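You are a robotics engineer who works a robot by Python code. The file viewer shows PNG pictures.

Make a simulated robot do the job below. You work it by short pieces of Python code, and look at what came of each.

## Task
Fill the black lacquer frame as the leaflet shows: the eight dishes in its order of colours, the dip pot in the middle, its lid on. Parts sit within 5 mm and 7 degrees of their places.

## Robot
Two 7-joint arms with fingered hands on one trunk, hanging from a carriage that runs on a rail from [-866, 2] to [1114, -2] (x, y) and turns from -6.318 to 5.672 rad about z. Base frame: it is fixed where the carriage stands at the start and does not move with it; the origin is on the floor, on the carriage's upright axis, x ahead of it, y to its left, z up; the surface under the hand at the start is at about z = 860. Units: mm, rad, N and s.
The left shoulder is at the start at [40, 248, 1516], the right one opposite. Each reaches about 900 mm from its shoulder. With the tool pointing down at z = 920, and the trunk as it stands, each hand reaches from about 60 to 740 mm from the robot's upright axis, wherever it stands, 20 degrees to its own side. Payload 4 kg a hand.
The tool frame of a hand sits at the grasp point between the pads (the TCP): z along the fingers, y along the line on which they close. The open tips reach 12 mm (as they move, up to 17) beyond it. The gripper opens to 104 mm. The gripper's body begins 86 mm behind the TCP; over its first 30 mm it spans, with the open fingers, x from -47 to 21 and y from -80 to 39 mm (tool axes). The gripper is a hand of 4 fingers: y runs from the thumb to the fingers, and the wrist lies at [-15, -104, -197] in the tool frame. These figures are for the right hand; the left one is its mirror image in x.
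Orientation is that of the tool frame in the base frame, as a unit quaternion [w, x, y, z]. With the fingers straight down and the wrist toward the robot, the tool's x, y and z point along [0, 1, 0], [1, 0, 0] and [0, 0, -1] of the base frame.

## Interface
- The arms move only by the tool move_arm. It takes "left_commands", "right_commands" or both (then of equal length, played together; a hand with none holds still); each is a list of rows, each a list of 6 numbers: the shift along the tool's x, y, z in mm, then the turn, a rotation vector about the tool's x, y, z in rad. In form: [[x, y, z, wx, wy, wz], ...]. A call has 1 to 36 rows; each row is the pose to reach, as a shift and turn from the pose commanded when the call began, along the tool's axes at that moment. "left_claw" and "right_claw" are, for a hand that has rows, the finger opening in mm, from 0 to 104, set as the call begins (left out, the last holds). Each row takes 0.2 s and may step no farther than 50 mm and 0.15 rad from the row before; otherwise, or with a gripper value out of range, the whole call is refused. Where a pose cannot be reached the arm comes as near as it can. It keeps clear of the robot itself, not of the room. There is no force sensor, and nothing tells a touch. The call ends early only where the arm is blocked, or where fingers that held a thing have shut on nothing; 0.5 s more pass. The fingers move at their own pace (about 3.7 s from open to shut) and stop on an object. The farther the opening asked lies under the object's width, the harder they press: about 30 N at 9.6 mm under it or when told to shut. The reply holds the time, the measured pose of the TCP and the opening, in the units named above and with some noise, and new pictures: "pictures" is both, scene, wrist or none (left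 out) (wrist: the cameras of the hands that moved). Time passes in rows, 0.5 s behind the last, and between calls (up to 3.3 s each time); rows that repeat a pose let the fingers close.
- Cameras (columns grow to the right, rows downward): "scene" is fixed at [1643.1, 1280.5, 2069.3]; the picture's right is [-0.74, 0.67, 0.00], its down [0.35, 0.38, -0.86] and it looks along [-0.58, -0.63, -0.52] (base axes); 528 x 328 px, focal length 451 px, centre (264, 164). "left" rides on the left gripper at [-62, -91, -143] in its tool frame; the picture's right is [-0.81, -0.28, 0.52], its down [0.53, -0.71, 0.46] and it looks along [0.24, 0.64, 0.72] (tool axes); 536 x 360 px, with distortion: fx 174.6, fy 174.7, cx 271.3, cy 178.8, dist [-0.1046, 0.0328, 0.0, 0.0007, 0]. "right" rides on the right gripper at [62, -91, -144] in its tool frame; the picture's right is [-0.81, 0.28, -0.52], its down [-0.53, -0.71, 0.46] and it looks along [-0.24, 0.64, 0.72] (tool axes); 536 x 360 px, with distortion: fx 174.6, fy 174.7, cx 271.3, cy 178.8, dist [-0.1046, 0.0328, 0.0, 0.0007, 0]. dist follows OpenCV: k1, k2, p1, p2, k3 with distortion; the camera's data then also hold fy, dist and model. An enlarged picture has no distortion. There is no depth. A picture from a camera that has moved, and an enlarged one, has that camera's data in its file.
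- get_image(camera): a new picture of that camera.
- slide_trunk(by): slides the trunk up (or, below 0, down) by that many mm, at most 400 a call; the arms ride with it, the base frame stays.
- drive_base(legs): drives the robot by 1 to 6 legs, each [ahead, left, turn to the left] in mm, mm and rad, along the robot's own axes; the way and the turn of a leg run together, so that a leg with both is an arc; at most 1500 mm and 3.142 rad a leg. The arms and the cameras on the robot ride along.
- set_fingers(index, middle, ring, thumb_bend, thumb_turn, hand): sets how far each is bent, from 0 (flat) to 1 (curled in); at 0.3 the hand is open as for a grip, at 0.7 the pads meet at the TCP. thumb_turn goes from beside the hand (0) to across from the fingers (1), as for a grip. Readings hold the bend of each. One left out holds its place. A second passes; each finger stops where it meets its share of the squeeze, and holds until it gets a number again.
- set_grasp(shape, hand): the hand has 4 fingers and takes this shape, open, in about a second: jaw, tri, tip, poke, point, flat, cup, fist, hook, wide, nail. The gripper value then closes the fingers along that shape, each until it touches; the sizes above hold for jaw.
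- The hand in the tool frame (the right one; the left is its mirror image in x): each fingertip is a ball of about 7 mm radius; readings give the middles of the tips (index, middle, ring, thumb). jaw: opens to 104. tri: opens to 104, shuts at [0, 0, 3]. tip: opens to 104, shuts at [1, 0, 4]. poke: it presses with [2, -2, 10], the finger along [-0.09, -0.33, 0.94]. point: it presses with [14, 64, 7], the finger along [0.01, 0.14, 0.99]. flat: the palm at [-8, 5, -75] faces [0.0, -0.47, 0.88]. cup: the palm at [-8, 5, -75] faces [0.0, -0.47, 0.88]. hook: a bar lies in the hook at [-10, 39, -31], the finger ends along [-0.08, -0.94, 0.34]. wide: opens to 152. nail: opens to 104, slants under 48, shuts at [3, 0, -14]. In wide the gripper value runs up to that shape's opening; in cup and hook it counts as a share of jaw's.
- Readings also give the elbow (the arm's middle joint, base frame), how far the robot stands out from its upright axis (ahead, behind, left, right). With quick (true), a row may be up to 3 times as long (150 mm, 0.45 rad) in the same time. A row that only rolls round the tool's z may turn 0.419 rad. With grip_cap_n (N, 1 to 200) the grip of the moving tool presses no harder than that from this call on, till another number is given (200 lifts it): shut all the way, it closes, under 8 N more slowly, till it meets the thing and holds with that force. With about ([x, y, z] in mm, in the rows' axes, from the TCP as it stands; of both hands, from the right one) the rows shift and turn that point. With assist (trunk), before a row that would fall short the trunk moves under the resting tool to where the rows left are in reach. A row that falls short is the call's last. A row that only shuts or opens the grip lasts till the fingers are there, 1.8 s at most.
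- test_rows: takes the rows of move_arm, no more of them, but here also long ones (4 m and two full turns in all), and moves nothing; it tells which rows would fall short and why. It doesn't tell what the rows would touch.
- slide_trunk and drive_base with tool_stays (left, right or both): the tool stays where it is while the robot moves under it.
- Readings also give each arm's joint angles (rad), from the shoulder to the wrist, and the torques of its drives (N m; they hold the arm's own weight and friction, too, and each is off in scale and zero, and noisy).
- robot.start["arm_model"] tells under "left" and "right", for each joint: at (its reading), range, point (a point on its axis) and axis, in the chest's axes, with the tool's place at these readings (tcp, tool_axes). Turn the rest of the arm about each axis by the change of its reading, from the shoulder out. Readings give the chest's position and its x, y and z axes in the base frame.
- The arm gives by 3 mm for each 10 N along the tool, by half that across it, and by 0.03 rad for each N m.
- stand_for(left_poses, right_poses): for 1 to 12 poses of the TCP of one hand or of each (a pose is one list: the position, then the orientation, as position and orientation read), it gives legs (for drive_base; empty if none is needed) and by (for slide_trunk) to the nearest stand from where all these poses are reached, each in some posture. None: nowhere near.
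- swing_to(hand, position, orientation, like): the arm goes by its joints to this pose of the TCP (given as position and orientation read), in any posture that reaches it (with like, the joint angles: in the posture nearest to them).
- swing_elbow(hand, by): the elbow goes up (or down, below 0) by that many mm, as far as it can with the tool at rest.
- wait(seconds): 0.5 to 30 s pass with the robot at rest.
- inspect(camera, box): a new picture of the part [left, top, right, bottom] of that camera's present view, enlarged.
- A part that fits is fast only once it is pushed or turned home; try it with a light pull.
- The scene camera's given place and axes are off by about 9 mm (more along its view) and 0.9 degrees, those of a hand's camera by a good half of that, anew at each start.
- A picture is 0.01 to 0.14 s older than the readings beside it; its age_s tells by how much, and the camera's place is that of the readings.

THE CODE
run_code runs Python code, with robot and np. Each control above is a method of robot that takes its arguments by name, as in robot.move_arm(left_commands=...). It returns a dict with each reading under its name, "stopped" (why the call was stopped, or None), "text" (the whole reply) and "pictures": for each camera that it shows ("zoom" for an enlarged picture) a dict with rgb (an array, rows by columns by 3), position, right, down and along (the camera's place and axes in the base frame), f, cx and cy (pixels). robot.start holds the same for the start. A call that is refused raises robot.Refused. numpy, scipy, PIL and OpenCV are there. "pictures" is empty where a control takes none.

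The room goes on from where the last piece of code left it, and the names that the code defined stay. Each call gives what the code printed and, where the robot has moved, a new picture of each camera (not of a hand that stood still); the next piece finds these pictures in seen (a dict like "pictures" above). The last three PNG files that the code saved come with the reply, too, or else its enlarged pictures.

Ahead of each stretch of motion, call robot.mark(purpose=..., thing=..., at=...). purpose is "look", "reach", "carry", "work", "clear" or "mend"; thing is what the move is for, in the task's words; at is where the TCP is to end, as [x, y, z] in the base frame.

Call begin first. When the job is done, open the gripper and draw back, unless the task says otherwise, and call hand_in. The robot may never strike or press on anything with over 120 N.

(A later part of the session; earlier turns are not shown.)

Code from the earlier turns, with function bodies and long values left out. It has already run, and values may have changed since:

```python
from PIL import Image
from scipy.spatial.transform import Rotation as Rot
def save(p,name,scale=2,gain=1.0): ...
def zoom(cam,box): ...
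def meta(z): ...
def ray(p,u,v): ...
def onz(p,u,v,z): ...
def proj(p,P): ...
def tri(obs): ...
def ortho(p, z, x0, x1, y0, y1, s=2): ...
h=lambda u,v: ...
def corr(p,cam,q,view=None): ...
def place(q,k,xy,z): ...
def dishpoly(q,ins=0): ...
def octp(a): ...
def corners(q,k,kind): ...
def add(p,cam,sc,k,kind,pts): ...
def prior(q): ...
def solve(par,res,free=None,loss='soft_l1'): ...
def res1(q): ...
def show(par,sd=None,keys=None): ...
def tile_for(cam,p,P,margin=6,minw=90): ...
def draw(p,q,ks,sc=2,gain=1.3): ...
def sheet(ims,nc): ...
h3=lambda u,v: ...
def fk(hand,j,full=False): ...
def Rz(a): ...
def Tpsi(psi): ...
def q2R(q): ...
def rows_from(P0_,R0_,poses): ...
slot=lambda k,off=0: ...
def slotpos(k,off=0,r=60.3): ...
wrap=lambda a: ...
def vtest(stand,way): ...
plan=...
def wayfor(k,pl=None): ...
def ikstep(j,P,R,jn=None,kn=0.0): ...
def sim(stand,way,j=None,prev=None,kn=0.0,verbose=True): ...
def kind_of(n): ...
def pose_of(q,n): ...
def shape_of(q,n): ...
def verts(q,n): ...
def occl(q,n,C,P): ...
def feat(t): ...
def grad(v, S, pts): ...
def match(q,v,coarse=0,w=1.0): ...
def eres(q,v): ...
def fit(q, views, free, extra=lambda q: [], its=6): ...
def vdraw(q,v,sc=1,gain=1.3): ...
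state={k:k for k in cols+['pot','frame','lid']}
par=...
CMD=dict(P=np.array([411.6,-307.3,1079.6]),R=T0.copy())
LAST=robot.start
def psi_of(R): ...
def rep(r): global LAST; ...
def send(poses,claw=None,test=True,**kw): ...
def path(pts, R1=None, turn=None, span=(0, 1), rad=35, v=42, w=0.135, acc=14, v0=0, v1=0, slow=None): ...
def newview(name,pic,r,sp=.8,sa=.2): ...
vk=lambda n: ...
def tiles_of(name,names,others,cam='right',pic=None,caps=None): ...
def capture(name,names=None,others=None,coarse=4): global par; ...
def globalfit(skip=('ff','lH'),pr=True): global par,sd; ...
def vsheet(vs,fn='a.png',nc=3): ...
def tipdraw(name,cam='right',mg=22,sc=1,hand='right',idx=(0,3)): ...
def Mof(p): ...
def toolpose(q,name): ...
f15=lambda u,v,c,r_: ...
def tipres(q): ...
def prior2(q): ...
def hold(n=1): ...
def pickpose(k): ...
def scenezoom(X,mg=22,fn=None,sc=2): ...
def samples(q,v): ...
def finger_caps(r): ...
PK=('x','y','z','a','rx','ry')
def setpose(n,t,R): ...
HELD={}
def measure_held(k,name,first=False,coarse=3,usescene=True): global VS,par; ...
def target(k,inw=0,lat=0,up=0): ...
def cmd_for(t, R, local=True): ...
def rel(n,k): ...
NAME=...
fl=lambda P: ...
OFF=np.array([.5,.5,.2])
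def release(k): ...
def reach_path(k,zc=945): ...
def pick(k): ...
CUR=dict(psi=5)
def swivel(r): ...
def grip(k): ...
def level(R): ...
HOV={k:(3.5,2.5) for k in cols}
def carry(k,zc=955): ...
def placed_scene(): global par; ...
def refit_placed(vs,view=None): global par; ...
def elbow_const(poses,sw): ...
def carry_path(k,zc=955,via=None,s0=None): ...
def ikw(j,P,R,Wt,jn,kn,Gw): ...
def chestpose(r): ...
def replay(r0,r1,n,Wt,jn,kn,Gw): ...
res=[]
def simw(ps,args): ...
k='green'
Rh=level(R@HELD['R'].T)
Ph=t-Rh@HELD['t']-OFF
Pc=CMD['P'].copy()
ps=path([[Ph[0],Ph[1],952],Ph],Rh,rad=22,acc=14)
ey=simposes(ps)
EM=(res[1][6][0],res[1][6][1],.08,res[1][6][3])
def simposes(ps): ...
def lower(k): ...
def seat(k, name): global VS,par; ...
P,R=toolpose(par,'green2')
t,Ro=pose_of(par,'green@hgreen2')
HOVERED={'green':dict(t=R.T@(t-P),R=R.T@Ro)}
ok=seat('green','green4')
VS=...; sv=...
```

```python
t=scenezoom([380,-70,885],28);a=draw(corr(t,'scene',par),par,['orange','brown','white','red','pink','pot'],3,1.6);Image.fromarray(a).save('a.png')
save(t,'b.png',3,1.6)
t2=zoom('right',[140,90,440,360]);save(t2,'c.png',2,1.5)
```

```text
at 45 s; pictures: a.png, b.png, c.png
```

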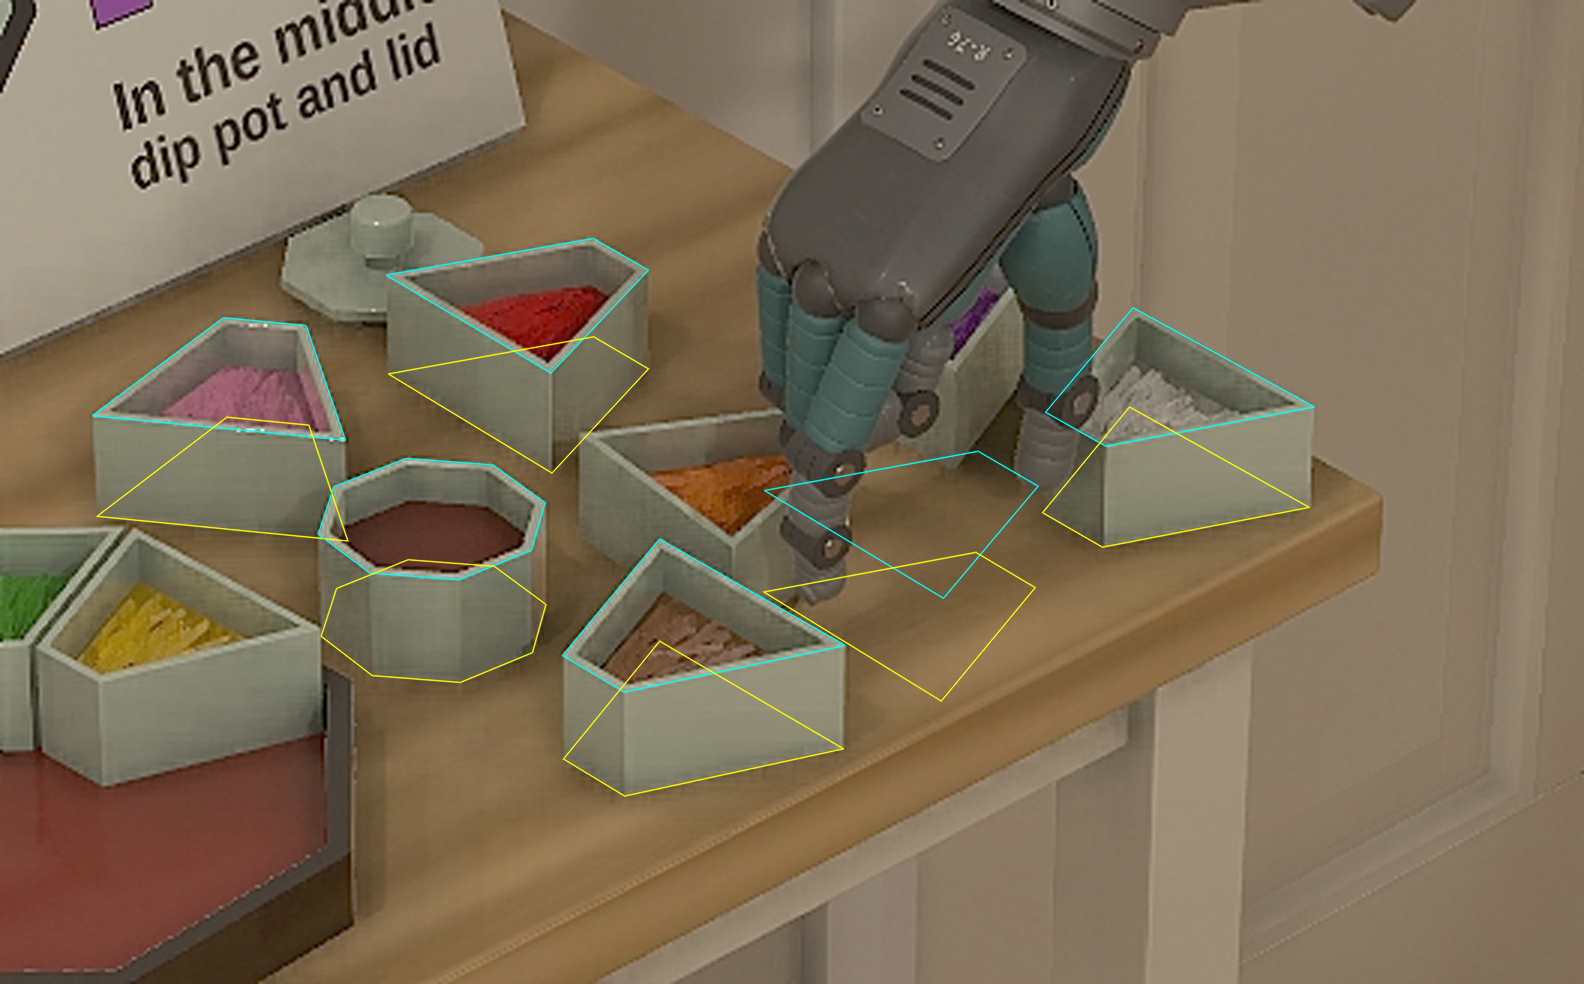

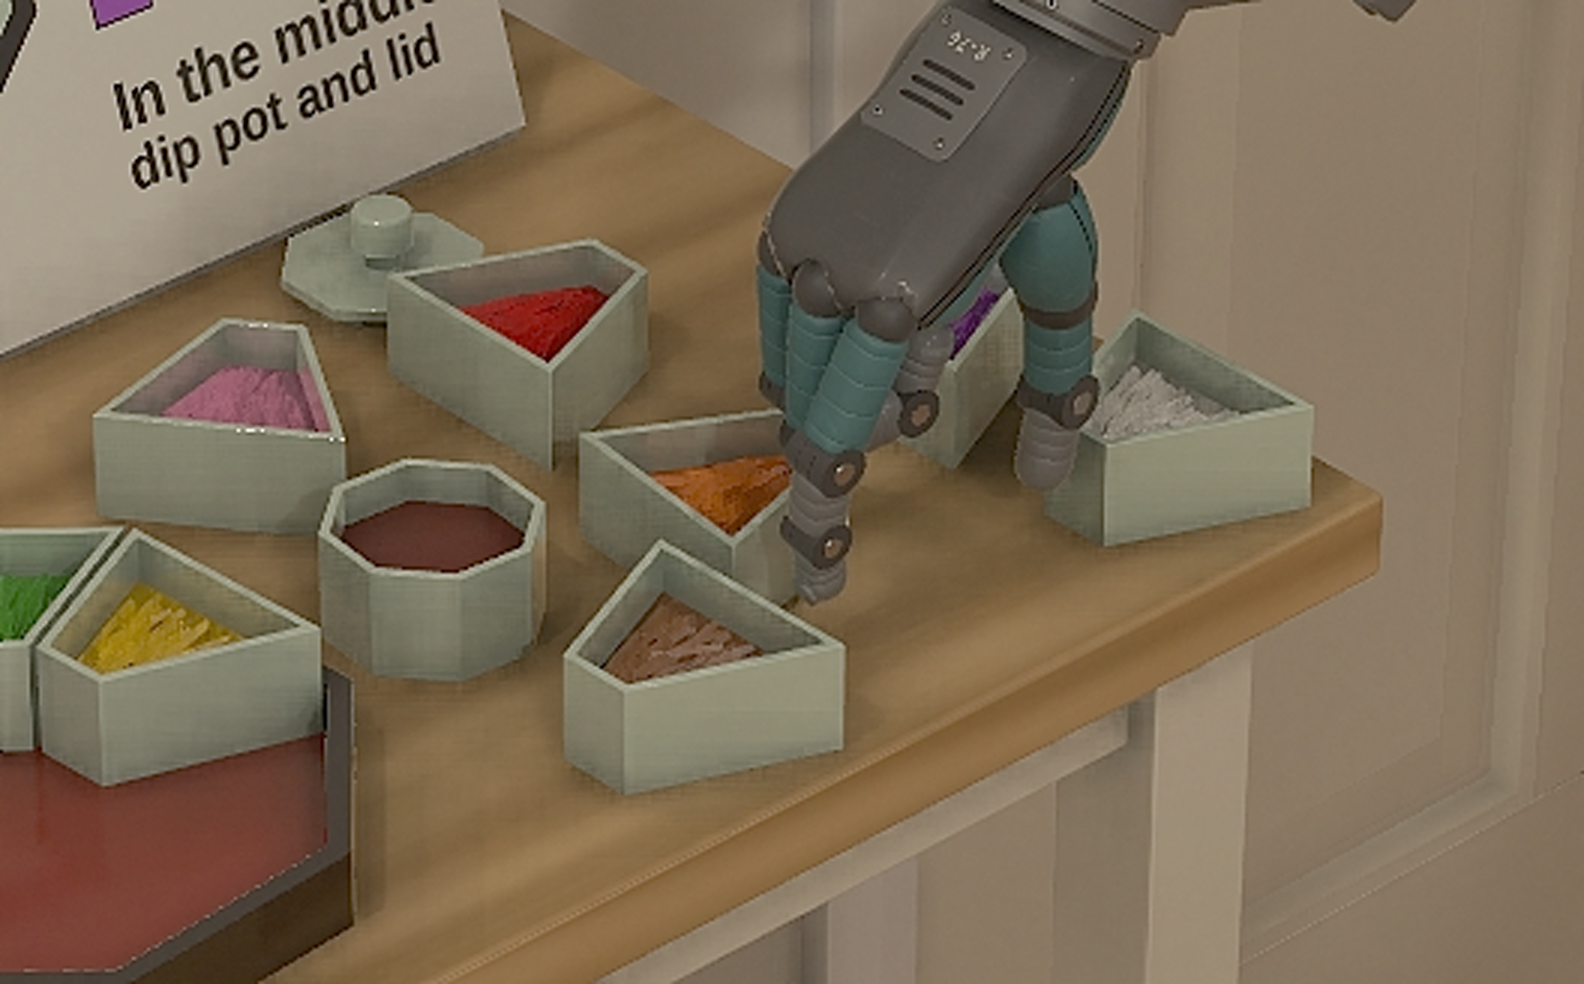

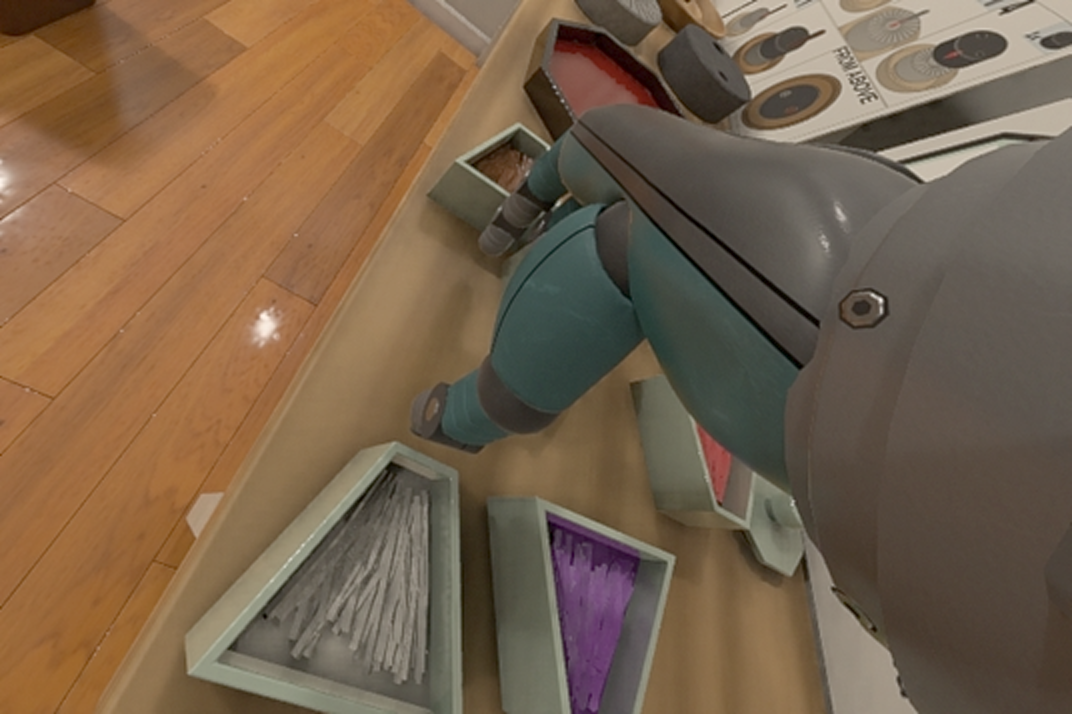

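```python
tc=corr(t,'scene',par);zz=par['zt']+par['H'];B_=onz(tc,*h3(579,433),zz);A_=onz(tc,*h3(733,546),zz);d=A_-B_;print(A_,B_,np.linalg.norm(d))
an=np.degrees(np.arctan2(d[1],d[0]))-90;c_=(A_+B_)/2-Rz(an)@[par['D']/2,0,0]
n='orange@m';par[n+'.x'],par[n+'.y'],par[n+'.a']=float(c_[0]),float(c_[1]),float(an);state['orange']=n
def scene_check(names,coarse=2,upd=False,fn='a.png'):
    global par
    vs=[];out={}
    for n in names:
        v=dict(p=scenezoom(pose_of(par,n)[0]+[0,0,15],28),cam='scene',view=None,n=n,others=list(state.values()),caps=finger_caps(LAST));q=dict(par);ks=[f'{n}.{x}' for x in 'xya']
        for c,w in((coarse,1.2),(0,1.0),(0,.8)):
            match(q,v,c,w)
            if v['m']: q,s_=fit(q,[v],ks,lambda q:[(q[x]-par[x])/5 for x in ks])
        out[n]=np.array([q[x]-par[x] for x in ks]);print(n,'shift',out[n],'frac %.2f'%v.get('frac',0),'res',np.median(np.abs(eres(q,v))).round(2) if v['m'] else None)
        if upd: par=q
        vs.append(vdraw(q,v))
    if fn: Image.fromarray(sheet(vs,3)).save(fn)
    return out
scene_check([n],upd=True);show(par,None,[n+'.x',n+'.y',n+'.a'])
scene_check(['brown','white','red','pink','pot','frame'],fn=None)
```

```text
[417.   -56.88 895.17] [ 409.75 -128.46  895.17] 71.95105307000492
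orange@m shift [ 0.51  0.45 -0.45] frac 0.99 res 0.65
orange@m.x 384.99 | orange@m.y -89.29 | orange@m.a -6.23
brown shift [-0.07 -0.11 -0.04] frac 1.00 res 0.33
white shift [-0.22  0.24  0.04] frac 0.96 res 0.63
red shift [-0.04 -0.18  0.1 ] frac 0.97 res 0.58
pink shift [ 0.01 -0.04  0.15] frac 1.00 res 0.4
pot shift [ 0.    0.01 -0.28] frac 0.97 res 0.46
frame shift [-0.11 -0.03  0.01] frac 1.00 res 0.14
at 45 s; pictures: a.png
```

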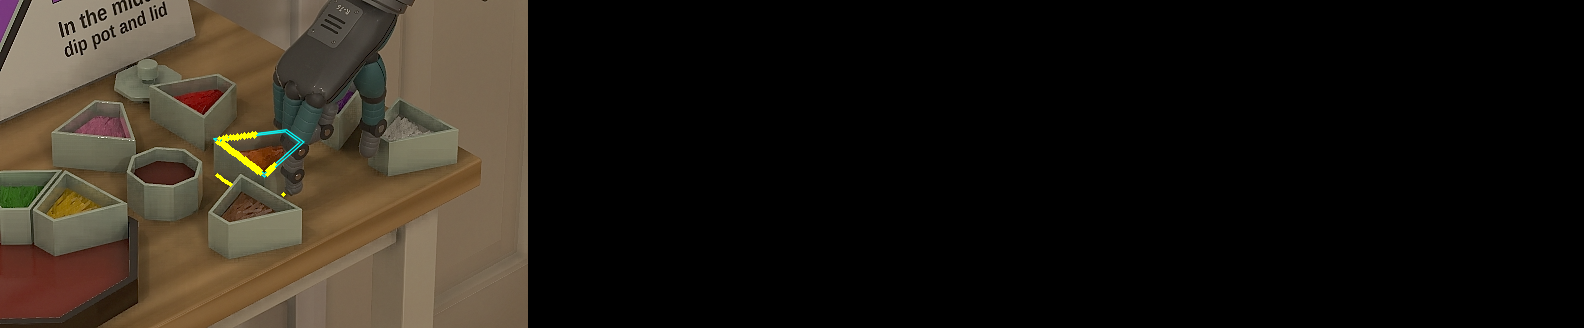

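```python
def pickpose(k):
    n=state[k];a=par[n+'.a'];a+=180*np.round((plan[k][0]-a)/180)
    return np.array([par[n+'.x'],par[n+'.y'],par['zt']+par['H']-2.7]),a
def approach(k,zc=945,zh=922,purpose='reach',pose=None,claw=None):
    G,a=pose or pickpose(k);G=G-OFF;Pc=CMD['P'].copy();cur=CUR['psi']+wrap(psi_of(CMD['R'])-CUR['psi'])
    pts=[[Pc[0],Pc[1],zc],[G[0],G[1],zc]]+([[G[0],G[1],zh]] if zh<zc else []);L=np.linalg.norm(G[:2]-Pc[:2])+zc-Pc[2]+zc-zh-12
    ps=path(pts,Tpsi(a),turn=a-cur,span=(26/L,.999),rad=22)
    assert simposes(ps)>-355
    robot.mark(purpose=purpose,thing=NAME[k],at=fl(G));send(ps,claw=claw);CUR['psi']=a
def verify(k,name):
    global par,VS
    n=state[k];new=capture(name,[x for x in state.values() if x!=n],state.values());VS+=new
    vs=tiles_of(name,[n],state.values())+[dict(p=scenezoom(pose_of(par,n)[0]+[0,0,15],28),cam='scene',view=None,n=n,others=list(state.values()),caps=finger_caps(LAST))]
    ks=[f'{n}.{x}' for x in 'xya'];q=dict(par)
    for c,w in((2,1.2),(0,1.0),(0,.8)):
        for v in vs: match(q,v,c,w)
        if any(v['m'] for v in vs): q,_=fit(q,vs+new,ks+vk(name),lambda q:prior2(q)+[(q[x]-par[x])/1.5 for x in ks])
    d=np.array([q[x]-par[x] for x in ks]);rs=[(round(float(v.get('frac',0)),2),round(float(np.median(np.abs(eres(q,v)))),2) if v['m'] else None) for v in vs];print('verify',n,d,rs)
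    Image.fromarray(sheet([vdraw(q,v) for v in vs],2)).save('c.png')
    ok=np.abs(d).max()<1.5 and rs[0][0]>.6 and rs[0][1]<1
    if ok: par=q;VS+=vs
    return ok
def descend(k,name,pose=None):
    G,a=pose or pickpose(k);P,R=toolpose(par,name);e=P-CMD['P'];ea=wrap(psi_of(R)-psi_of(CMD['R']))
    send(path([G-e],Tpsi(a-ea),v=14,acc=9,span=(0,.5)))
def carry(k,zc=955):
    ps,b,Rh=carry_path(k,zc)
    assert simposes(ps)>-355
    robot.mark(purpose='carry',thing=NAME[k],at=fl(target(k)[0]-Rh@HELD['t']))
    send(ps);CUR['psi']=b
    new,hv=measure_held(k,k+'2');refit_placed(new,k+'2');print(rel(HELD['n'],k));vsheet(new[:9],'b.png')
    P,R=toolpose(par,k+'2');t,Ro=pose_of(par,HELD['n']);HELD.update(t=R.T@(t-P),R=R.T@Ro);HOVERED[k]=dict(HELD)
approach('orange',zc=922,purpose='mend')
if verify('orange','orange0'):
    descend('orange','orange0');grip('orange');carry('orange')
```

```text
sim rows 5 elbow nearest wall [  11. -315. 1181.] end j [-0.91  0.17  0.63  2.21  0.04 -1.07  1.02]
t 46.4 stopped None P [385.9, -89.2, 920.7] cmd [384.49 -89.79 922.  ] psi -6.2 rot err [0.09 0.08 0.07] gap 68.7
   j [-0.932, 0.209, 0.613, 2.199, 0.045, -1.065, 1.066] elbow [22.4, -321.4, 1189.1] chest [-191.0, 1.1, 1395.3] [-188.8, -0.1, 1.119] 
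   tips [[0.1, 41.6, 4.2], [-9.4, -4.0, -48.0], [-25.1, -7.5, -55.6], [-0.8, -41.9, 3.2]] tq [-4.69, 2.1, 5.63, 5.34, -0.59, 0.3, 0.09]
orange0 [-0.45 -0.58 -0.83  0.05  0.11 -0.05] [('white', 0.45, 1.0), ('brown', 0.34, 1.0), ('purple', 0.39, 1.0), ('pot', 0.36, 0.83), ('frame', 0.32, 0.79), ('yellow@f', 0.2, 1.0)]
verify orange@m [0.04 0.03 0.14] [(0.88, 0.16), (1.0, 0.61)]
t 47.6 stopped None P [384.9, -89.6, 892.7] cmd [383.75 -91.17 893.69] psi -6.2 rot err [-0.09 -0.08  0.15] gap 68.7
   j [-0.899, 0.192, 0.574, 2.126, -0.005, -1.009, 1.073] elbow [17.4, -312.9, 1178.3] chest [-191.0, 1.1, 1395.3] [-188.8, -0.1, 1.119] 
   tips [[0.1, 41.6, 4.2], [-9.4, -4.0, -48.0], [-25.1, -7.5, -55.6], [-0.8, -41.9, 3.2]] tq [-4.26, 2.13, 5.46, 5.77, -0.54, 0.23, 0.09]
t 49.1 stopped None P [384.8, -89.5, 892.7] cmd [383.75 -91.17 893.69] psi -6.2 rot err [-0.09 -0.08  0.15] gap 52.4
   j [-0.899, 0.19, 0.574, 2.126, -0.005, -1.009, 1.073] elbow [15.6, -312.7, 1178.4] chest [-191.0, 1.1, 1395.3] [-188.8, -0.1, 1.119] 
   tips [[-0.7, 33.2, 4.2], [-8.7, -3.3, -53.5], [-25.0, -7.0, -61.1], [0.3, -35.5, 2.6]] tq [-4.33, 2.34, 5.46, 5.43, -0.54, 0.33, 0.1]
orange1 [-0.57 -0.53  0.15 -0.05  0.09 -0.03] [('white', 0.54, 1.0), ('brown', 0.25, 1.0), ('purple', 0.3, 1.0), ('pot', 0.32, 0.77), ('frame', 0.25, 0.68), ('yellow@f', 0.2, 0.94), ('green@f', 0.54, 1.0)]
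orange@horange1.x 384.95±0.11 | orange@horange1.y -89.14±0.09 | orange@horange1.z 861.82±0.09 | orange@horange1.a -6.37±0.16 | orange@horange1.rx -0.10±0.15 | orange@horange1.ry 0.01±0.19
in hand [-0.12  0.23 31.17] up [ 0.  0. -1.] yaw -0.28 | tool-cmd [ 0.93  2.17 -0.7 ] [-0.01 -0.1   0.22]
sim rows 15 elbow nearest wall [  19. -323. 1190.] end j [-0.07  0.79  0.62  1.05  0.04 -1.68  1.79]
t 52.6 stopped None P [634.4, -175.3, 940.8] cmd [ 633.51 -176.34  940.14] psi -85.0 rot err [ 0.23 -0.1   0.01] gap 52.6
   j [0.031, 0.698, 0.744, 1.044, -0.169, -1.665, 1.684] elbow [265.1, -142.7, 1163.2] chest [-191.1, -0.0, 1396.4] [-188.8, -0.1, 1.119] 
   tips [[1.3, 33.0, 3.5], [-8.5, -1.4, -58.3], [-24.5, -4.4, -65.4], [-0.1, -34.2, 3.4]] tq [4.23, 11.01, 3.71, 6.16, -0.7, -0.01, 0.08]
orange2 [-1.81  0.01  0.56 -0.09 -0.08 -0.05] [('pot', 0.29, 1.0), ('frame', 0.14, 1.0), ('yellow@f', 0.39, 1.0)]
orange@horange2.x 633.69±0.10 | orange@horange2.y -174.99±0.15 | orange@horange2.z 908.92±0.13 | orange@horange2.a -83.94±0.20 | orange@horange2.rx 0.07±0.18 | orange@horange2.ry 0.67±0.26
in hand [-0.16 -0.09 31.28] up [ 0.  0. -1.] yaw 0.89 | tool-cmd [0.31 1.06 0.05] [ 0.42 -0.08  0.14]
yellow@f: out 0.48 lat -0.24 up 0.00 rot [0.   0.   0.01]
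green@f: out 0.30 lat 0.31 up 0.00 rot [0.   0.   0.03]
orange@horange2: out -4.61 lat 2.38 up 39.08 rot [0.06 0.67 1.31]
at 53 s; pictures: scene, right, c.png, a.png, b.png
```

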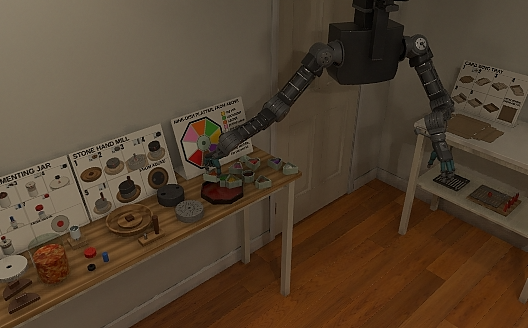

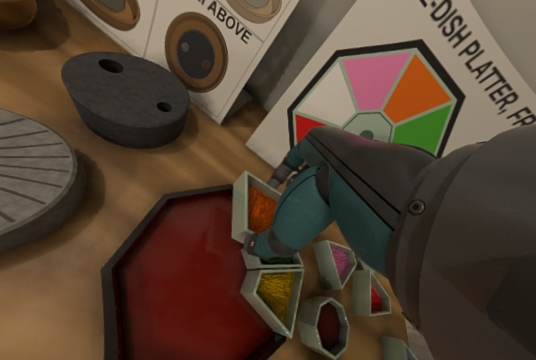

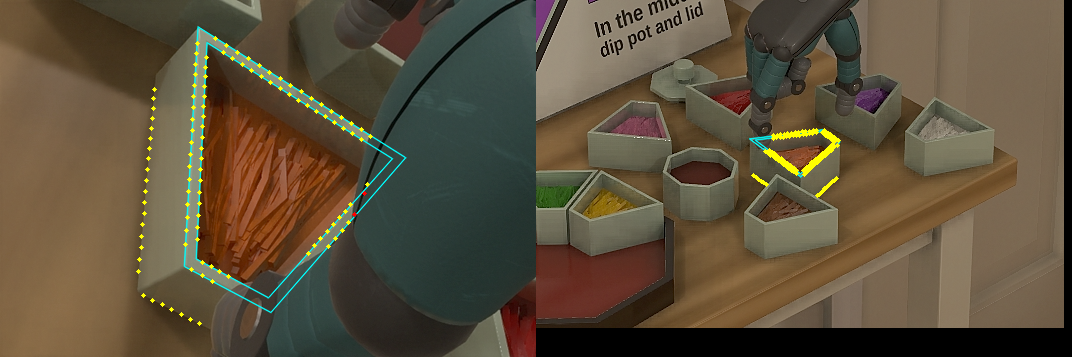

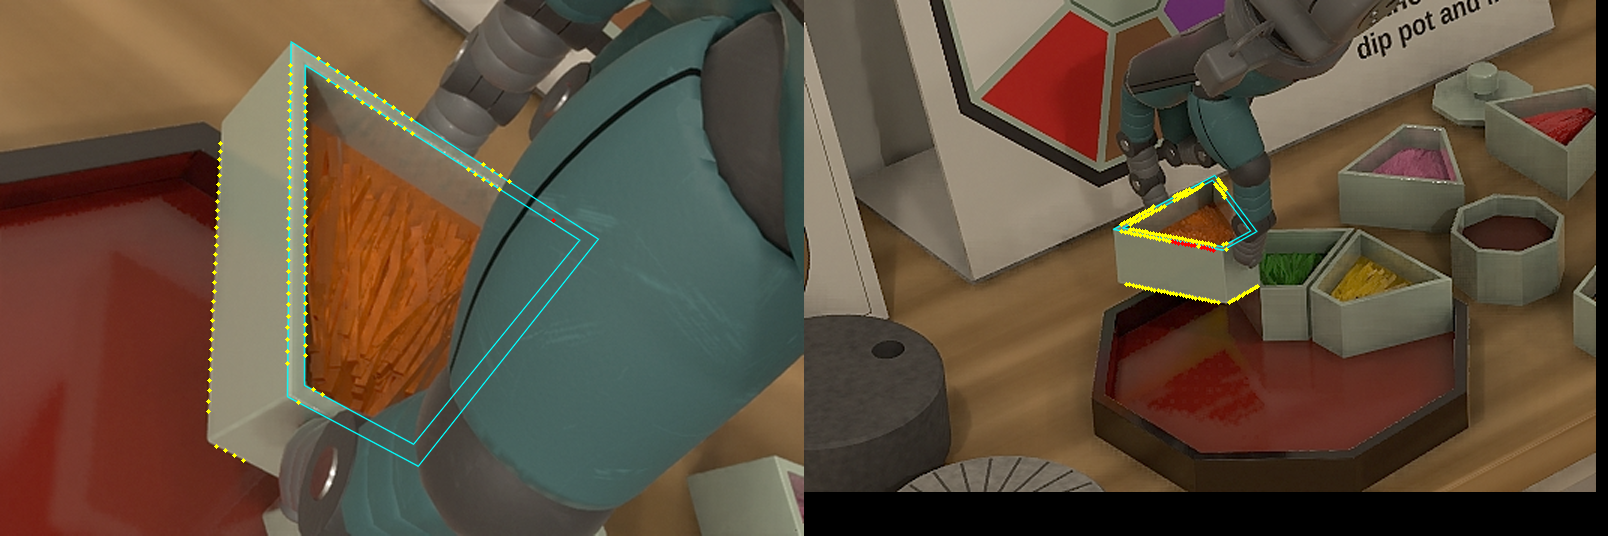

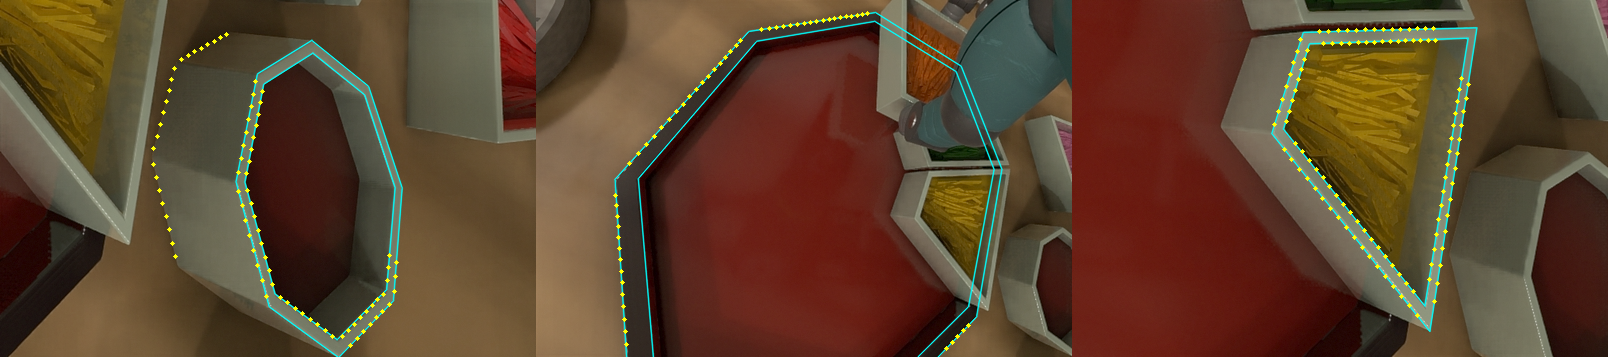

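```python
def lower(k,over=.3):
    i,l=HOV[k]
    Pm,_=cmd_for(*target(k,i*.7,l*.7,12));Pn,_=cmd_for(*target(k,-over,0,3));Pf,Rf=cmd_for(*target(k,-over,0,-.4))
    send(path([Pm,Pn,Pf],Rf,rad=3,v=11,acc=5,slow=(8,4.5),span=(0,.4)))
    return seat(k,k+'3')
def nextdish(prev,k):
    global VS
    release(prev);approach(k);sv=placed_scene();refit_placed(sv);VS+=sv
    if verify(k,k+'0'):
        descend(k,k+'0');grip(k);carry(k)
    else: print('NOT VERIFIED')
if lower('orange'): nextdish('orange','pink')
```

```text
t 54.3 stopped None P [631.4, -179.6, 900.2] cmd [ 631.54 -181.06  900.66] psi -86.1 rot err [ 0.34 -0.13  0.17] gap 52.2
   j [0.073, 0.689, 0.712, 0.909, -0.195, -1.569, 1.742] elbow [264.7, -128.1, 1160.3] chest [-191.1, -0.0, 1396.4] [-188.8, -0.1, 1.119] 
   tips [[1.3, 33.0, 3.5], [-8.5, -1.4, -58.3], [-24.5, -4.4, -65.4], [-0.3, -34.7, 3.6]] tq [4.74, 11.35, 3.02, 5.63, -0.66, -0.07, 0.07]
orange3 [ 1.15 -1.68 -0.32  0.2   0.01 -0.07] [('frame', 0.29, 1.0), ('yellow@f', 0.21, 1.0)]
yellow@f: out 0.03 lat -0.52 up 0.00 rot [ 0.    0.   -0.13]
green@f: out 0.30 lat 0.31 up 0.00 rot [0.   0.   0.03]
rigid orange@horange3: out 0.14 lat -0.22 up 0.87 rot [-0.13 -0.37  0.06]
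fit   orange@horange3: out 0.15 lat -0.13 up 0.49 rot [-0.03 -0.41 -0.72] | tool-cmd [-0.13  1.46  1.57]
t 55.6 stopped None P [631.4, -179.7, 900.4] cmd [ 631.54 -181.06  900.66] psi -86.1 rot err [ 0.23 -0.13  0.17] gap 68.8
   j [0.073, 0.689, 0.712, 0.909, -0.197, -1.571, 1.742] elbow [264.7, -128.1, 1160.3] chest [-191.1, -0.0, 1396.4] [-188.8, -0.1, 1.119] 
   tips [[0.3, 40.9, 4.3], [-8.5, -4.3, -48.1], [-25.7, -6.5, -55.9], [-0.7, -41.0, 3.0]] tq [4.78, 11.03, 2.89, 5.55, -0.64, -0.03, 0.09]
sim rows 20 elbow nearest wall [  47. -352. 1228.] end j [-1.02  0.31  0.99  1.72  1.34 -0.75 -0.61]
t 60.2 stopped None P [461.3, -215.9, 920.7] cmd [ 459.07 -216.18  922.  ] psi 37.7 rot err [ 0.1  -0.05 -0.09] gap 68.8
   j [-0.89, 0.244, 1.068, 1.714, 1.253, -0.869, -0.663] elbow [44.1, -324.2, 1194.1] chest [-191.0, -0.0, 1396.2] [-188.8, -0.1, 1.119] 
   tips [[0.3, 40.9, 4.3], [-8.7, -4.4, -47.0], [-25.7, -6.5, -55.9], [-0.7, -41.0, 3.0]] tq [-6.59, 4.06, 8.34, 4.54, 0.22, 0.42, 0.08]
yellow@f: out 0.14 lat -0.21 up 0.00 rot [ 0.    0.   -0.14]
green@f: out 0.39 lat 0.23 up 0.00 rot [ 0.    0.   -0.03]
orange@f: out -0.07 lat 0.17 up 0.00 rot [ 0.    0.   -0.55]
pink0 [-0.57 -0.57  0.1  -0.16 -0.03  0.  ] [('white', 0.55, 1.0), ('red', 0.31, 1.0), ('brown', 0.4, 1.0), ('purple', 0.21, 1.0), ('pot', 0.43, 0.99), ('frame', 0.37, 0.89), ('lid', 0.55, 1.0), ('yellow@f', 0.26, 1.0)]
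verify pink [-0.03  0.01 -0.  ] [(0.89, 0.33), (1.0, 0.3)]
t 61.3 stopped None P [459.4, -214.5, 891.1] cmd [ 458.61 -215.63  893.72] psi 37.6 rot err [ 0.16 -0.2  -0.21] gap 68.8
   j [-0.848, 0.243, 1.03, 1.644, 1.251, -0.829, -0.717] elbow [46.4, -315.6, 1177.2] chest [-191.1, -0.0, 1396.2] [-188.8, -0.1, 1.119] 
   tips [[0.3, 40.9, 4.3], [-8.7, -4.4, -47.0], [-25.7, -6.5, -55.9], [-0.7, -41.0, 3.0]] tq [-6.56, 4.72, 7.85, 4.61, 0.08, 0.44, 0.09]
t 62.8 stopped None P [459.3, -214.7, 891.2] cmd [ 458.61 -215.63  893.72] psi 37.6 rot err [ 0.16 -0.2  -0.21] gap 52.4
   j [-0.85, 0.243, 1.03, 1.646, 1.251, -0.829, -0.716] elbow [41.9, -315.5, 1182.3] chest [-191.1, -0.0, 1396.2] [-188.8, -0.1, 1.119] 
   tips [[1.1, 32.7, 3.6], [-9.1, -3.1, -53.4], [-24.7, -6.9, -61.5], [0.1, -34.4, 2.9]] tq [-6.3, 4.5, 8.02, 4.73, 0.17, 0.42, 0.1]
pink1 [-0.49 -0.8   0.07 -0.03 -0.    0.04] [('red', 0.31, 1.0), ('brown', 0.46, 0.99), ('purple', 0.14, 0.99), ('pot', 0.35, 0.99), ('frame', 0.37, 0.87), ('lid', 0.46, 1.0), ('yellow@f', 0.22, 1.0)]
pink@hpink1.x 458.90±0.12 | pink@hpink1.y -215.41±0.12 | pink@hpink1.z 861.90±0.10 | pink@hpink1.a 38.27±0.16 | pink@hpink1.rx -0.08±0.18 | pink@hpink1.ry 0.15±0.25
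in hand [ 0.25 -0.48 30.24] up [ 0.    0.01 -1.  ] yaw 0.61 | tool-cmd [ 0.73  0.26 -1.58] [ 0.12 -0.19 -0.19]
sim rows 15 elbow nearest wall [  38. -332. 1200.] end j [-0.24  0.75  0.7   1.2   0.13 -1.25  1.18]
t 66.3 stopped None P [670.9, -154.4, 937.6] cmd [ 671.32 -155.42  939.21] psi -40.8 rot err [ 0.15 -0.06  0.04] gap 52.6
   j [-0.021, 0.581, 0.897, 1.192, -0.141, -1.246, 0.949] elbow [231.1, -145.0, 1137.1] chest [-191.4, -0.2, 1396.3] [-188.8, -0.1, 1.119] 
   tips [[-0.1, 33.4, 3.9], [-9.1, -2.6, -57.9], [-24.5, -4.8, -66.3], [0.1, -34.4, 2.9]] tq [4.33, 10.7, 3.01, 6.4, -0.61, 0.47, 0.13]
pink2 [ 0.74  0.14  0.42 -0.02  0.02 -0.09] [('frame', 0.32, 1.0), ('yellow@f', 0.22, 1.0), ('green@f', 0.41, 1.0)]
pink@hpink2.x 670.86±0.11 | pink@hpink2.y -153.42±0.11 | pink@hpink2.z 908.12±0.09 | pink@hpink2.a -40.62±0.18 | pink@hpink2.rx 0.06±0.15 | pink@hpink2.ry 0.69±0.24
in hand [ 0.1  -0.73 30.44] up [-0.    0.01 -1.  ] yaw 0.22 | tool-cmd [ 0.04  1.42 -0.65] [0.08 0.04 0.02]
yellow@f: out 0.14 lat -0.44 up 0.00 rot [ 0.    0.   -0.04]
green@f: out 0.19 lat 0.03 up 0.00 rot [0.   0.   0.03]
orange@f: out -0.07 lat 0.17 up 0.00 rot [ 0.    0.   -0.55]
pink@hpink2: out -4.72 lat 2.77 up 38.28 rot [ 0.06  0.69 -0.37]
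at 66 s; pictures: scene, right, c.png, a.png, b.png
```

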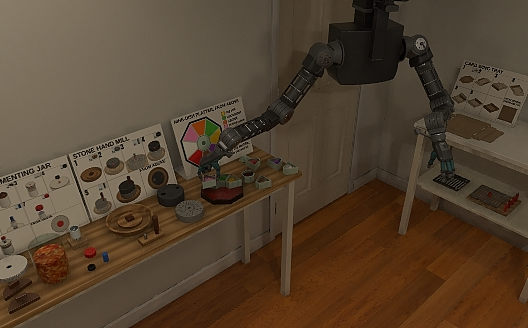

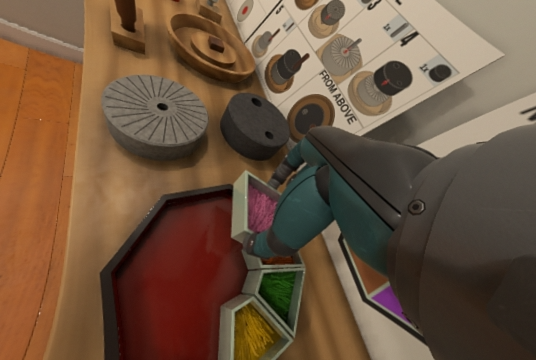

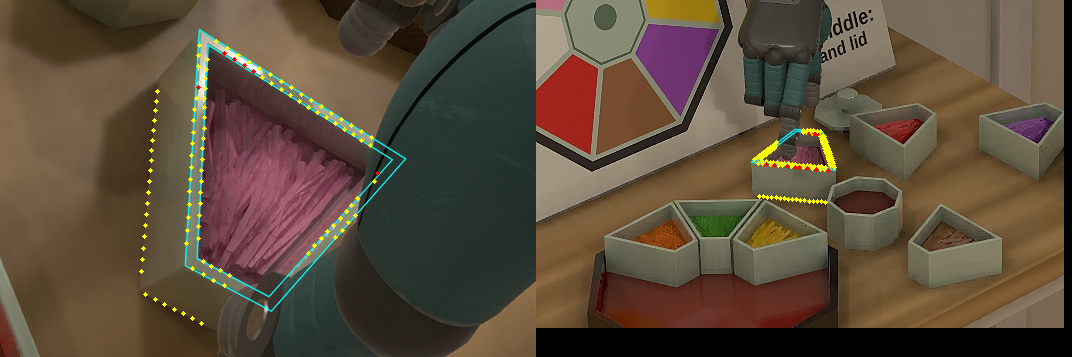

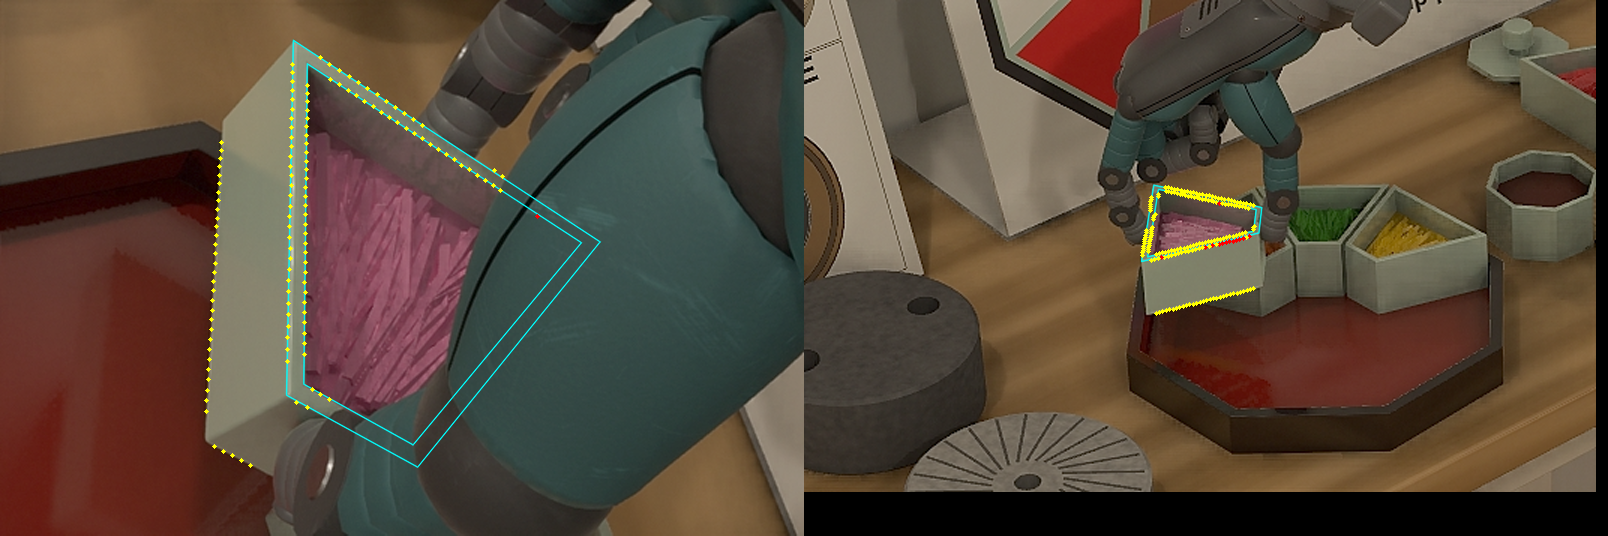

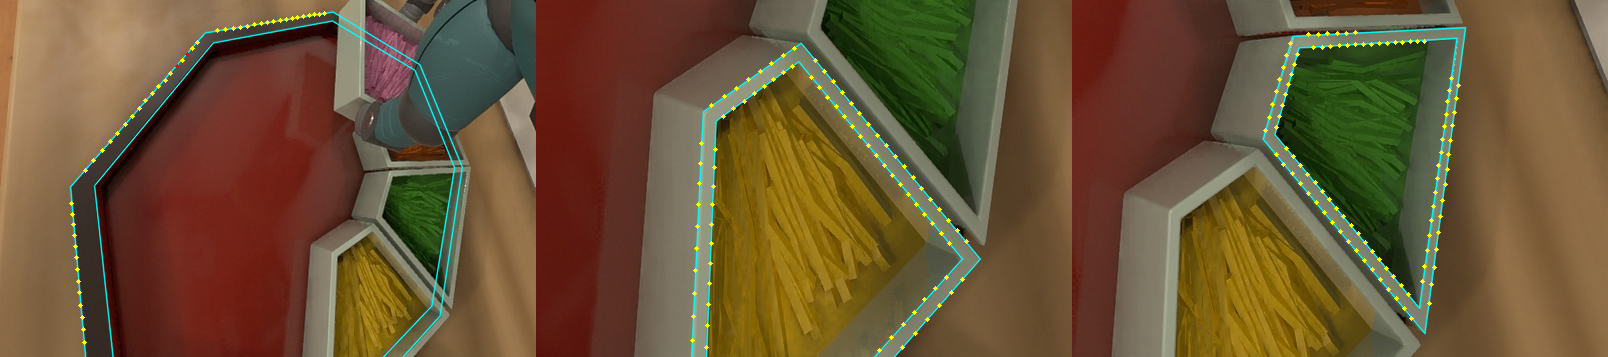

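```python
ok=lower('pink');print(ok)
def chain_test(k,a,b):
    G=pickpose(k)[0];s_=target(k)[0];way=[([*CMD['P'][:2],945],CUR['psi']),([*G[:2],945],a),(G,a),([*G[:2],955],a),([*s_[:2],955],b),([*s_[:2],900],b)]
    poses=[];prev=(CMD['P'],CUR['psi']);fine=[]
    for P,ps_ in way:
        P=np.array(P,float);n=max(1,int(np.ceil(abs(ps_-prev[1])/16)))
        poses+=[(prev[0]+(P-prev[0])*i/n,Tpsi(prev[1]+(ps_-prev[1])*i/n)) for i in range(1,n+1)];n=n*2+2
        fine+=[(prev[0]+(P-prev[0])*i/n,Tpsi(prev[1]+(ps_-prev[1])*i/n)) for i in range(1,n+1)];prev=(P,ps_)
        print('  ',np.round(P),ps_,*simw(fine,EM))
    print(k,a,b,robot.test_rows(right_commands=rows_from(CMD['P'],CMD['R'],poses))['text'].split('\n')[0])
chain_test('white',-180.2,4.8);chain_test('white',179.8,4.8)
```

```text
t 68.2 stopped None P [673.3, -159.5, 899.8] cmd [ 673.11 -160.52  900.53] psi -40.2 rot err [ 0.1  -0.32  0.28] gap 52.1
   j [-0.009, 0.576, 0.876, 1.079, -0.171, -1.126, 0.983] elbow [235.1, -141.5, 1133.5] chest [-191.6, -0.1, 1396.3] [-188.8, -0.1, 1.119] 
   tips [[-0.2, 31.9, 4.6], [-8.9, -2.3, -58.1], [-25.3, -4.4, -64.9], [0.6, -34.9, 3.5]] tq [3.43, 10.52, 2.96, 6.58, -0.69, 0.44, 0.15]
pink3 [-0.14 -0.1   0.44  0.01  0.08 -0.11] [('frame', 0.15, 0.98), ('yellow@f', 0.24, 1.0), ('green@f', 0.3, 1.0)]
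yellow@f: out 0.47 lat -0.34 up 0.00 rot [ 0.    0.   -0.16]
green@f: out 0.52 lat -0.13 up 0.00 rot [ 0.    0.   -0.06]
orange@f: out -0.07 lat 0.17 up 0.00 rot [ 0.    0.   -0.55]
rigid pink@hpink3: out 0.57 lat -0.59 up 0.28 rot [ 0.13 -0.19  0.15]
fit   pink@hpink3: out 0.63 lat -0.35 up -0.23 rot [ 0.13 -0.22 -0.15] | tool-cmd [-0.33  0.91 -0.12]
True
   [ 673. -161.  945.] -40.854681811568526 [ 237.1  -167.05 1147.27] [-0.09  0.63  0.85  1.2  -0.06 -1.26  1.  ]
   [276. -38. 945.] -180.2 [ 237.1  -167.05 1147.27] [ 0.86 -0.31  1.76  1.99 -1.2  -2.01  2.41]
   [276. -38. 892.] -180.2 [ 237.1  -167.05 1147.27] [ 0.71 -0.31  1.72  1.86 -1.01 -2.01  2.54]
   [276. -38. 955.] -180.2 [ 237.1  -167.05 1147.27] [ 0.89 -0.31  1.76  2.01 -1.24 -2.01  2.39]
   [ 687. -115.  955.] 4.8 [ 233.59 -179.98 1149.89] [-0.14  0.64  0.94  1.21  0.43 -1.01  0.09]
   [ 687. -115.  900.] 4.8 [ 234.51 -181.78 1151.38] [-0.14  0.66  0.83  1.05  0.48 -0.84  0.11]
white -180.2 4.8 every row is in reach
   [ 673. -161.  945.] -40.854681811568526 [ 237.1  -167.05 1147.27] [-0.09  0.63  0.85  1.2  -0.06 -1.26  1.  ]
   [276. -38. 945.] 179.8 [ 122.18 -307.21 1182.01] [-0.7   0.56  0.56  1.99  1.3  -1.91 -2.13]
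   [276. -38. 892.] 179.8 [ 122.18 -307.21 1182.01] [-0.64  0.53  0.47  1.86  1.2  -1.84 -2.22]
   [276. -38. 955.] 179.8 [ 122.18 -307.21 1182.01] [-0.67  0.53  0.59  2.01  1.28 -1.97 -2.13]
   [ 687. -115.  955.] 4.8 [ 122.18 -307.21 1182.01] [-0.29  0.74  0.82  1.21  0.56 -0.94  0.24]
   [ 687. -115.  900.] 4.8 [ 122.18 -307.21 1182.01] [-0.25  0.74  0.71  1.05  0.58 -0.79  0.24]
white 179.8 4.8 right hand would fall short: row 13, 14, 15, 16, 17, 18, 19, 20 (row 13: the arm would meet the robot's body; short by 10.0 mm and 1.99 rad; another posture of the arm reaches the last pose; with assist the robot looks for a place from which the rows are in reach)
at 68 s; pictures: scene, right, a.png
```

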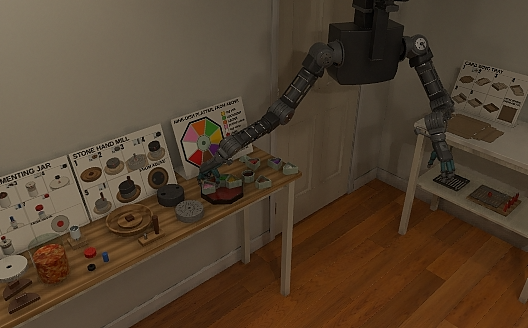

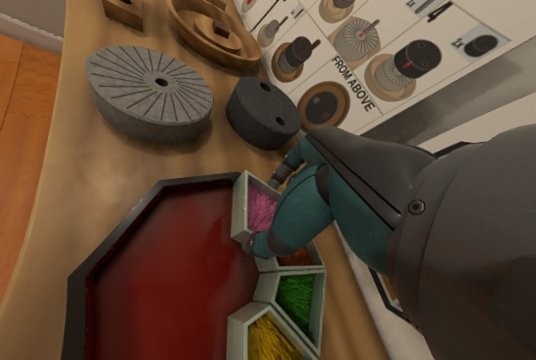

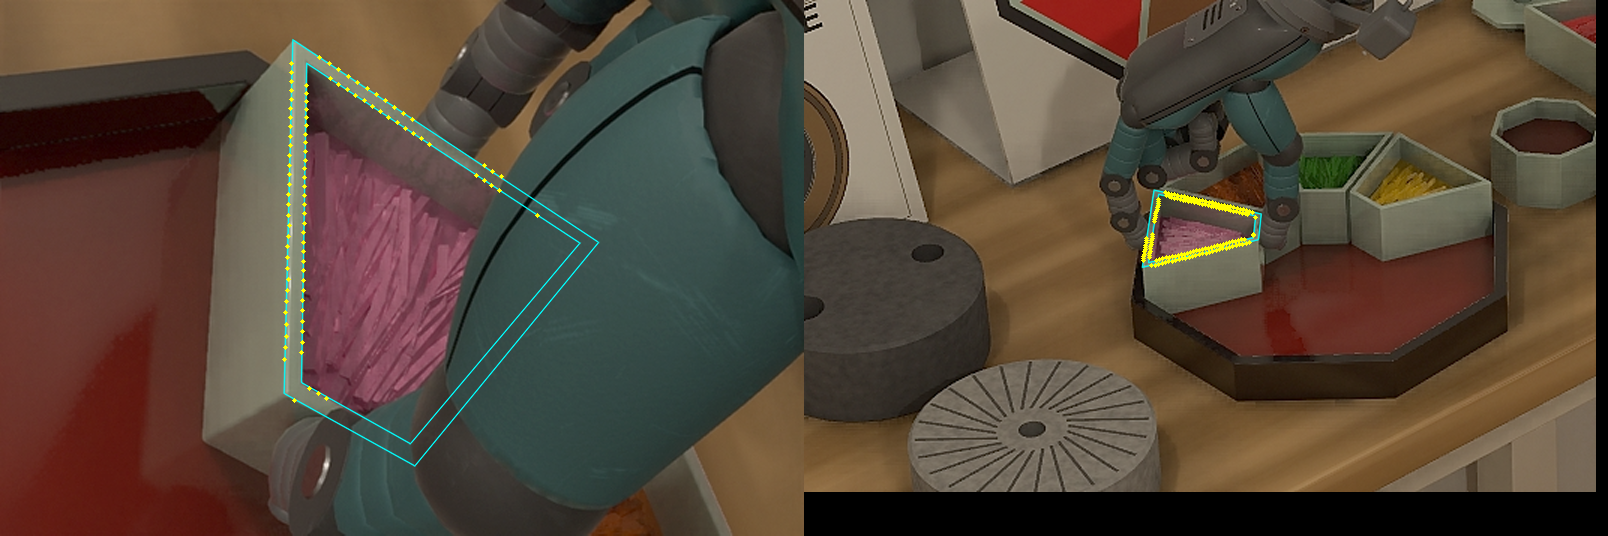

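```python
plan['white']=(-180.2,5)
def nextdish(prev,k,zc=955):
    global VS
    release(prev);approach(k);sv=placed_scene();refit_placed(sv);VS+=sv
    if verify(k,k+'0'):
        descend(k,k+'0');grip(k);carry(k,zc)
    else: print('NOT VERIFIED')
nextdish('pink','white',952)
```

```text
t 69.5 stopped None P [673.4, -159.6, 899.8] cmd [ 673.11 -160.52  900.53] psi -40.2 rot err [-0.05 -0.26  0.28] gap 67.5
   j [-0.009, 0.576, 0.876, 1.079, -0.173, -1.126, 0.984] elbow [235.1, -141.5, 1133.5] chest [-191.4, -0.2, 1396.3] [-188.8, -0.1, 1.119] 
   tips [[-0.4, 40.3, 3.9], [-8.7, -3.7, -49.1], [-24.6, -7.2, -55.9], [0.4, -42.4, 3.2]] tq [3.79, 10.27, 2.94, 6.49, -0.5, 0.32, 0.07]
sim rows 22 elbow nearest wall [ 231. -156. 1139.] end j [ 0.79 -0.31  1.75  1.94 -1.12 -2.01  2.46]
t 74.4 stopped None P [275.6, -38.0, 920.9] cmd [275.89 -38.18 922.  ] psi 179.8 rot err [-0.   -0.16  0.03] gap 67.5
   j [1.0, -0.262, 1.936, 1.939, -1.285, -1.833, 2.388] elbow [114.2, 189.0, 1215.9] chest [-191.4, -0.2, 1396.5] [-188.8, -0.1, 1.119] 
   tips [[-0.4, 40.3, 3.9], [-8.7, -3.7, -49.1], [-24.6, -7.2, -55.9], [-0.1, -41.8, 3.2]] tq [10.03, 1.09, -6.84, 3.54, -0.54, -0.25, 0.06]
yellow@f: out 0.19 lat -0.16 up 0.00 rot [ 0.    0.   -0.12]
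green@f: out 0.42 lat 0.24 up 0.00 rot [ 0.    0.   -0.02]
orange@f: out 0.09 lat 0.01 up 0.00 rot [ 0.    0.   -0.59]
pink@f: out 0.41 lat 0.07 up 0.00 rot [ 0.   0.  -0.2]
white0 [ 0.11 -0.19  0.16  0.08  0.06  0.01] [('red', 0.19, 0.99), ('purple', 0.19, 1.0)]
verify white [-0.02  0.03  0.08] [(0.89, 0.25), (0.96, 0.47)]
t 75.6 stopped None P [278.8, -39.3, 893.7] cmd [276.82 -38.82 893.54] psi 179.8 rot err [ 0.08 -0.24  0.06] gap 67.5
   j [1.066, -0.194, 2.056, 1.861, -1.332, -1.698, 2.395] elbow [138.4, 190.3, 1228.3] chest [-191.3, -0.1, 1396.8] [-188.8, -0.1, 1.119] 
   tips [[-0.4, 40.3, 3.9], [-8.7, -3.7, -49.1], [-24.6, -7.2, -55.9], [-0.1, -41.8, 3.2]] tq [10.34, 1.05, -6.78, 3.47, -0.55, -0.24, 0.07]
t 77.1 stopped None P [278.5, -39.6, 893.5] cmd [276.82 -38.82 893.54] psi 180.0 rot err [-0.   -0.32  0.22] gap 52.9
   j [1.065, -0.195, 2.056, 1.862, -1.332, -1.696, 2.395] elbow [136.4, 187.5, 1226.7] chest [-191.4, -0.2, 1396.8] [-188.8, -0.1, 1.119] 
   tips [[-0.1, 33.5, 4.7], [-9.1, -4.7, -53.7], [-25.1, -7.1, -61.9], [-0.3, -34.7, 3.2]] tq [10.08, 0.63, -6.85, 3.33, -0.5, -0.31, 0.09]
white1 [-0.3   0.01  0.35 -0.01  0.02 -0.04] [('red', 0.24, 1.0), ('purple', 0.2, 1.0)]
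white@hwhite1.x 277.92±0.15 | white@hwhite1.y -37.95±0.10 | white@hwhite1.z 861.66±0.11 | white@hwhite1.a 180.37±0.17 | white@hwhite1.rx 0.24±0.16 | white@hwhite1.ry -0.21±0.22
in hand [ 0.23  1.07 31.85] up [-0.   -0.01 -1.  ] yaw 0.38 | tool-cmd [ 2.02  1.08 -0.03] [ 0.03 -0.27  0.2 ]
sim rows 29 elbow nearest wall [ 228. -177. 1145.] end j [-0.13  0.61  0.93  1.2   0.41 -0.99  0.09]
Traceback (most recent call last):
  File "code38", line 9, in <module>
    nextdish('pink','white',952)
    ~~~~~~~~^^^^^^^^^^^^^^^^^^^^
  File "code38", line 7, in nextdish
    descend(k,k+'0');grip(k);carry(k,zc)
                             ~~~~~^^^^^^
  File "code35", line 31, in carry
    send(ps);CUR['psi']=b
    ~~~~^^^^
  File "code16", line 14, in send
    if t.get('right hand would fall short'): raise RuntimeError(t['text'])
                                             ^^^^^^^^^^^^^^^^^^^^^^^^^^^^^
RuntimeError: right hand would fall short: row 27 (row 27: the arm is stretched; short by 10.0 mm and 4.416 rad; another posture of the arm reaches the last pose; with assist the robot looks for a place from which the rows are in reach)
right fingertips at the last pose, as now bent (base frame): [[715.0, -110.0, 937.0], [678.0, -122.0, 995.0], [676.0, -138.0, 1002.0], [648.0, -115.0, 938.0]]
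at 77 s; pictures: scene, right, c.png, a.png
```

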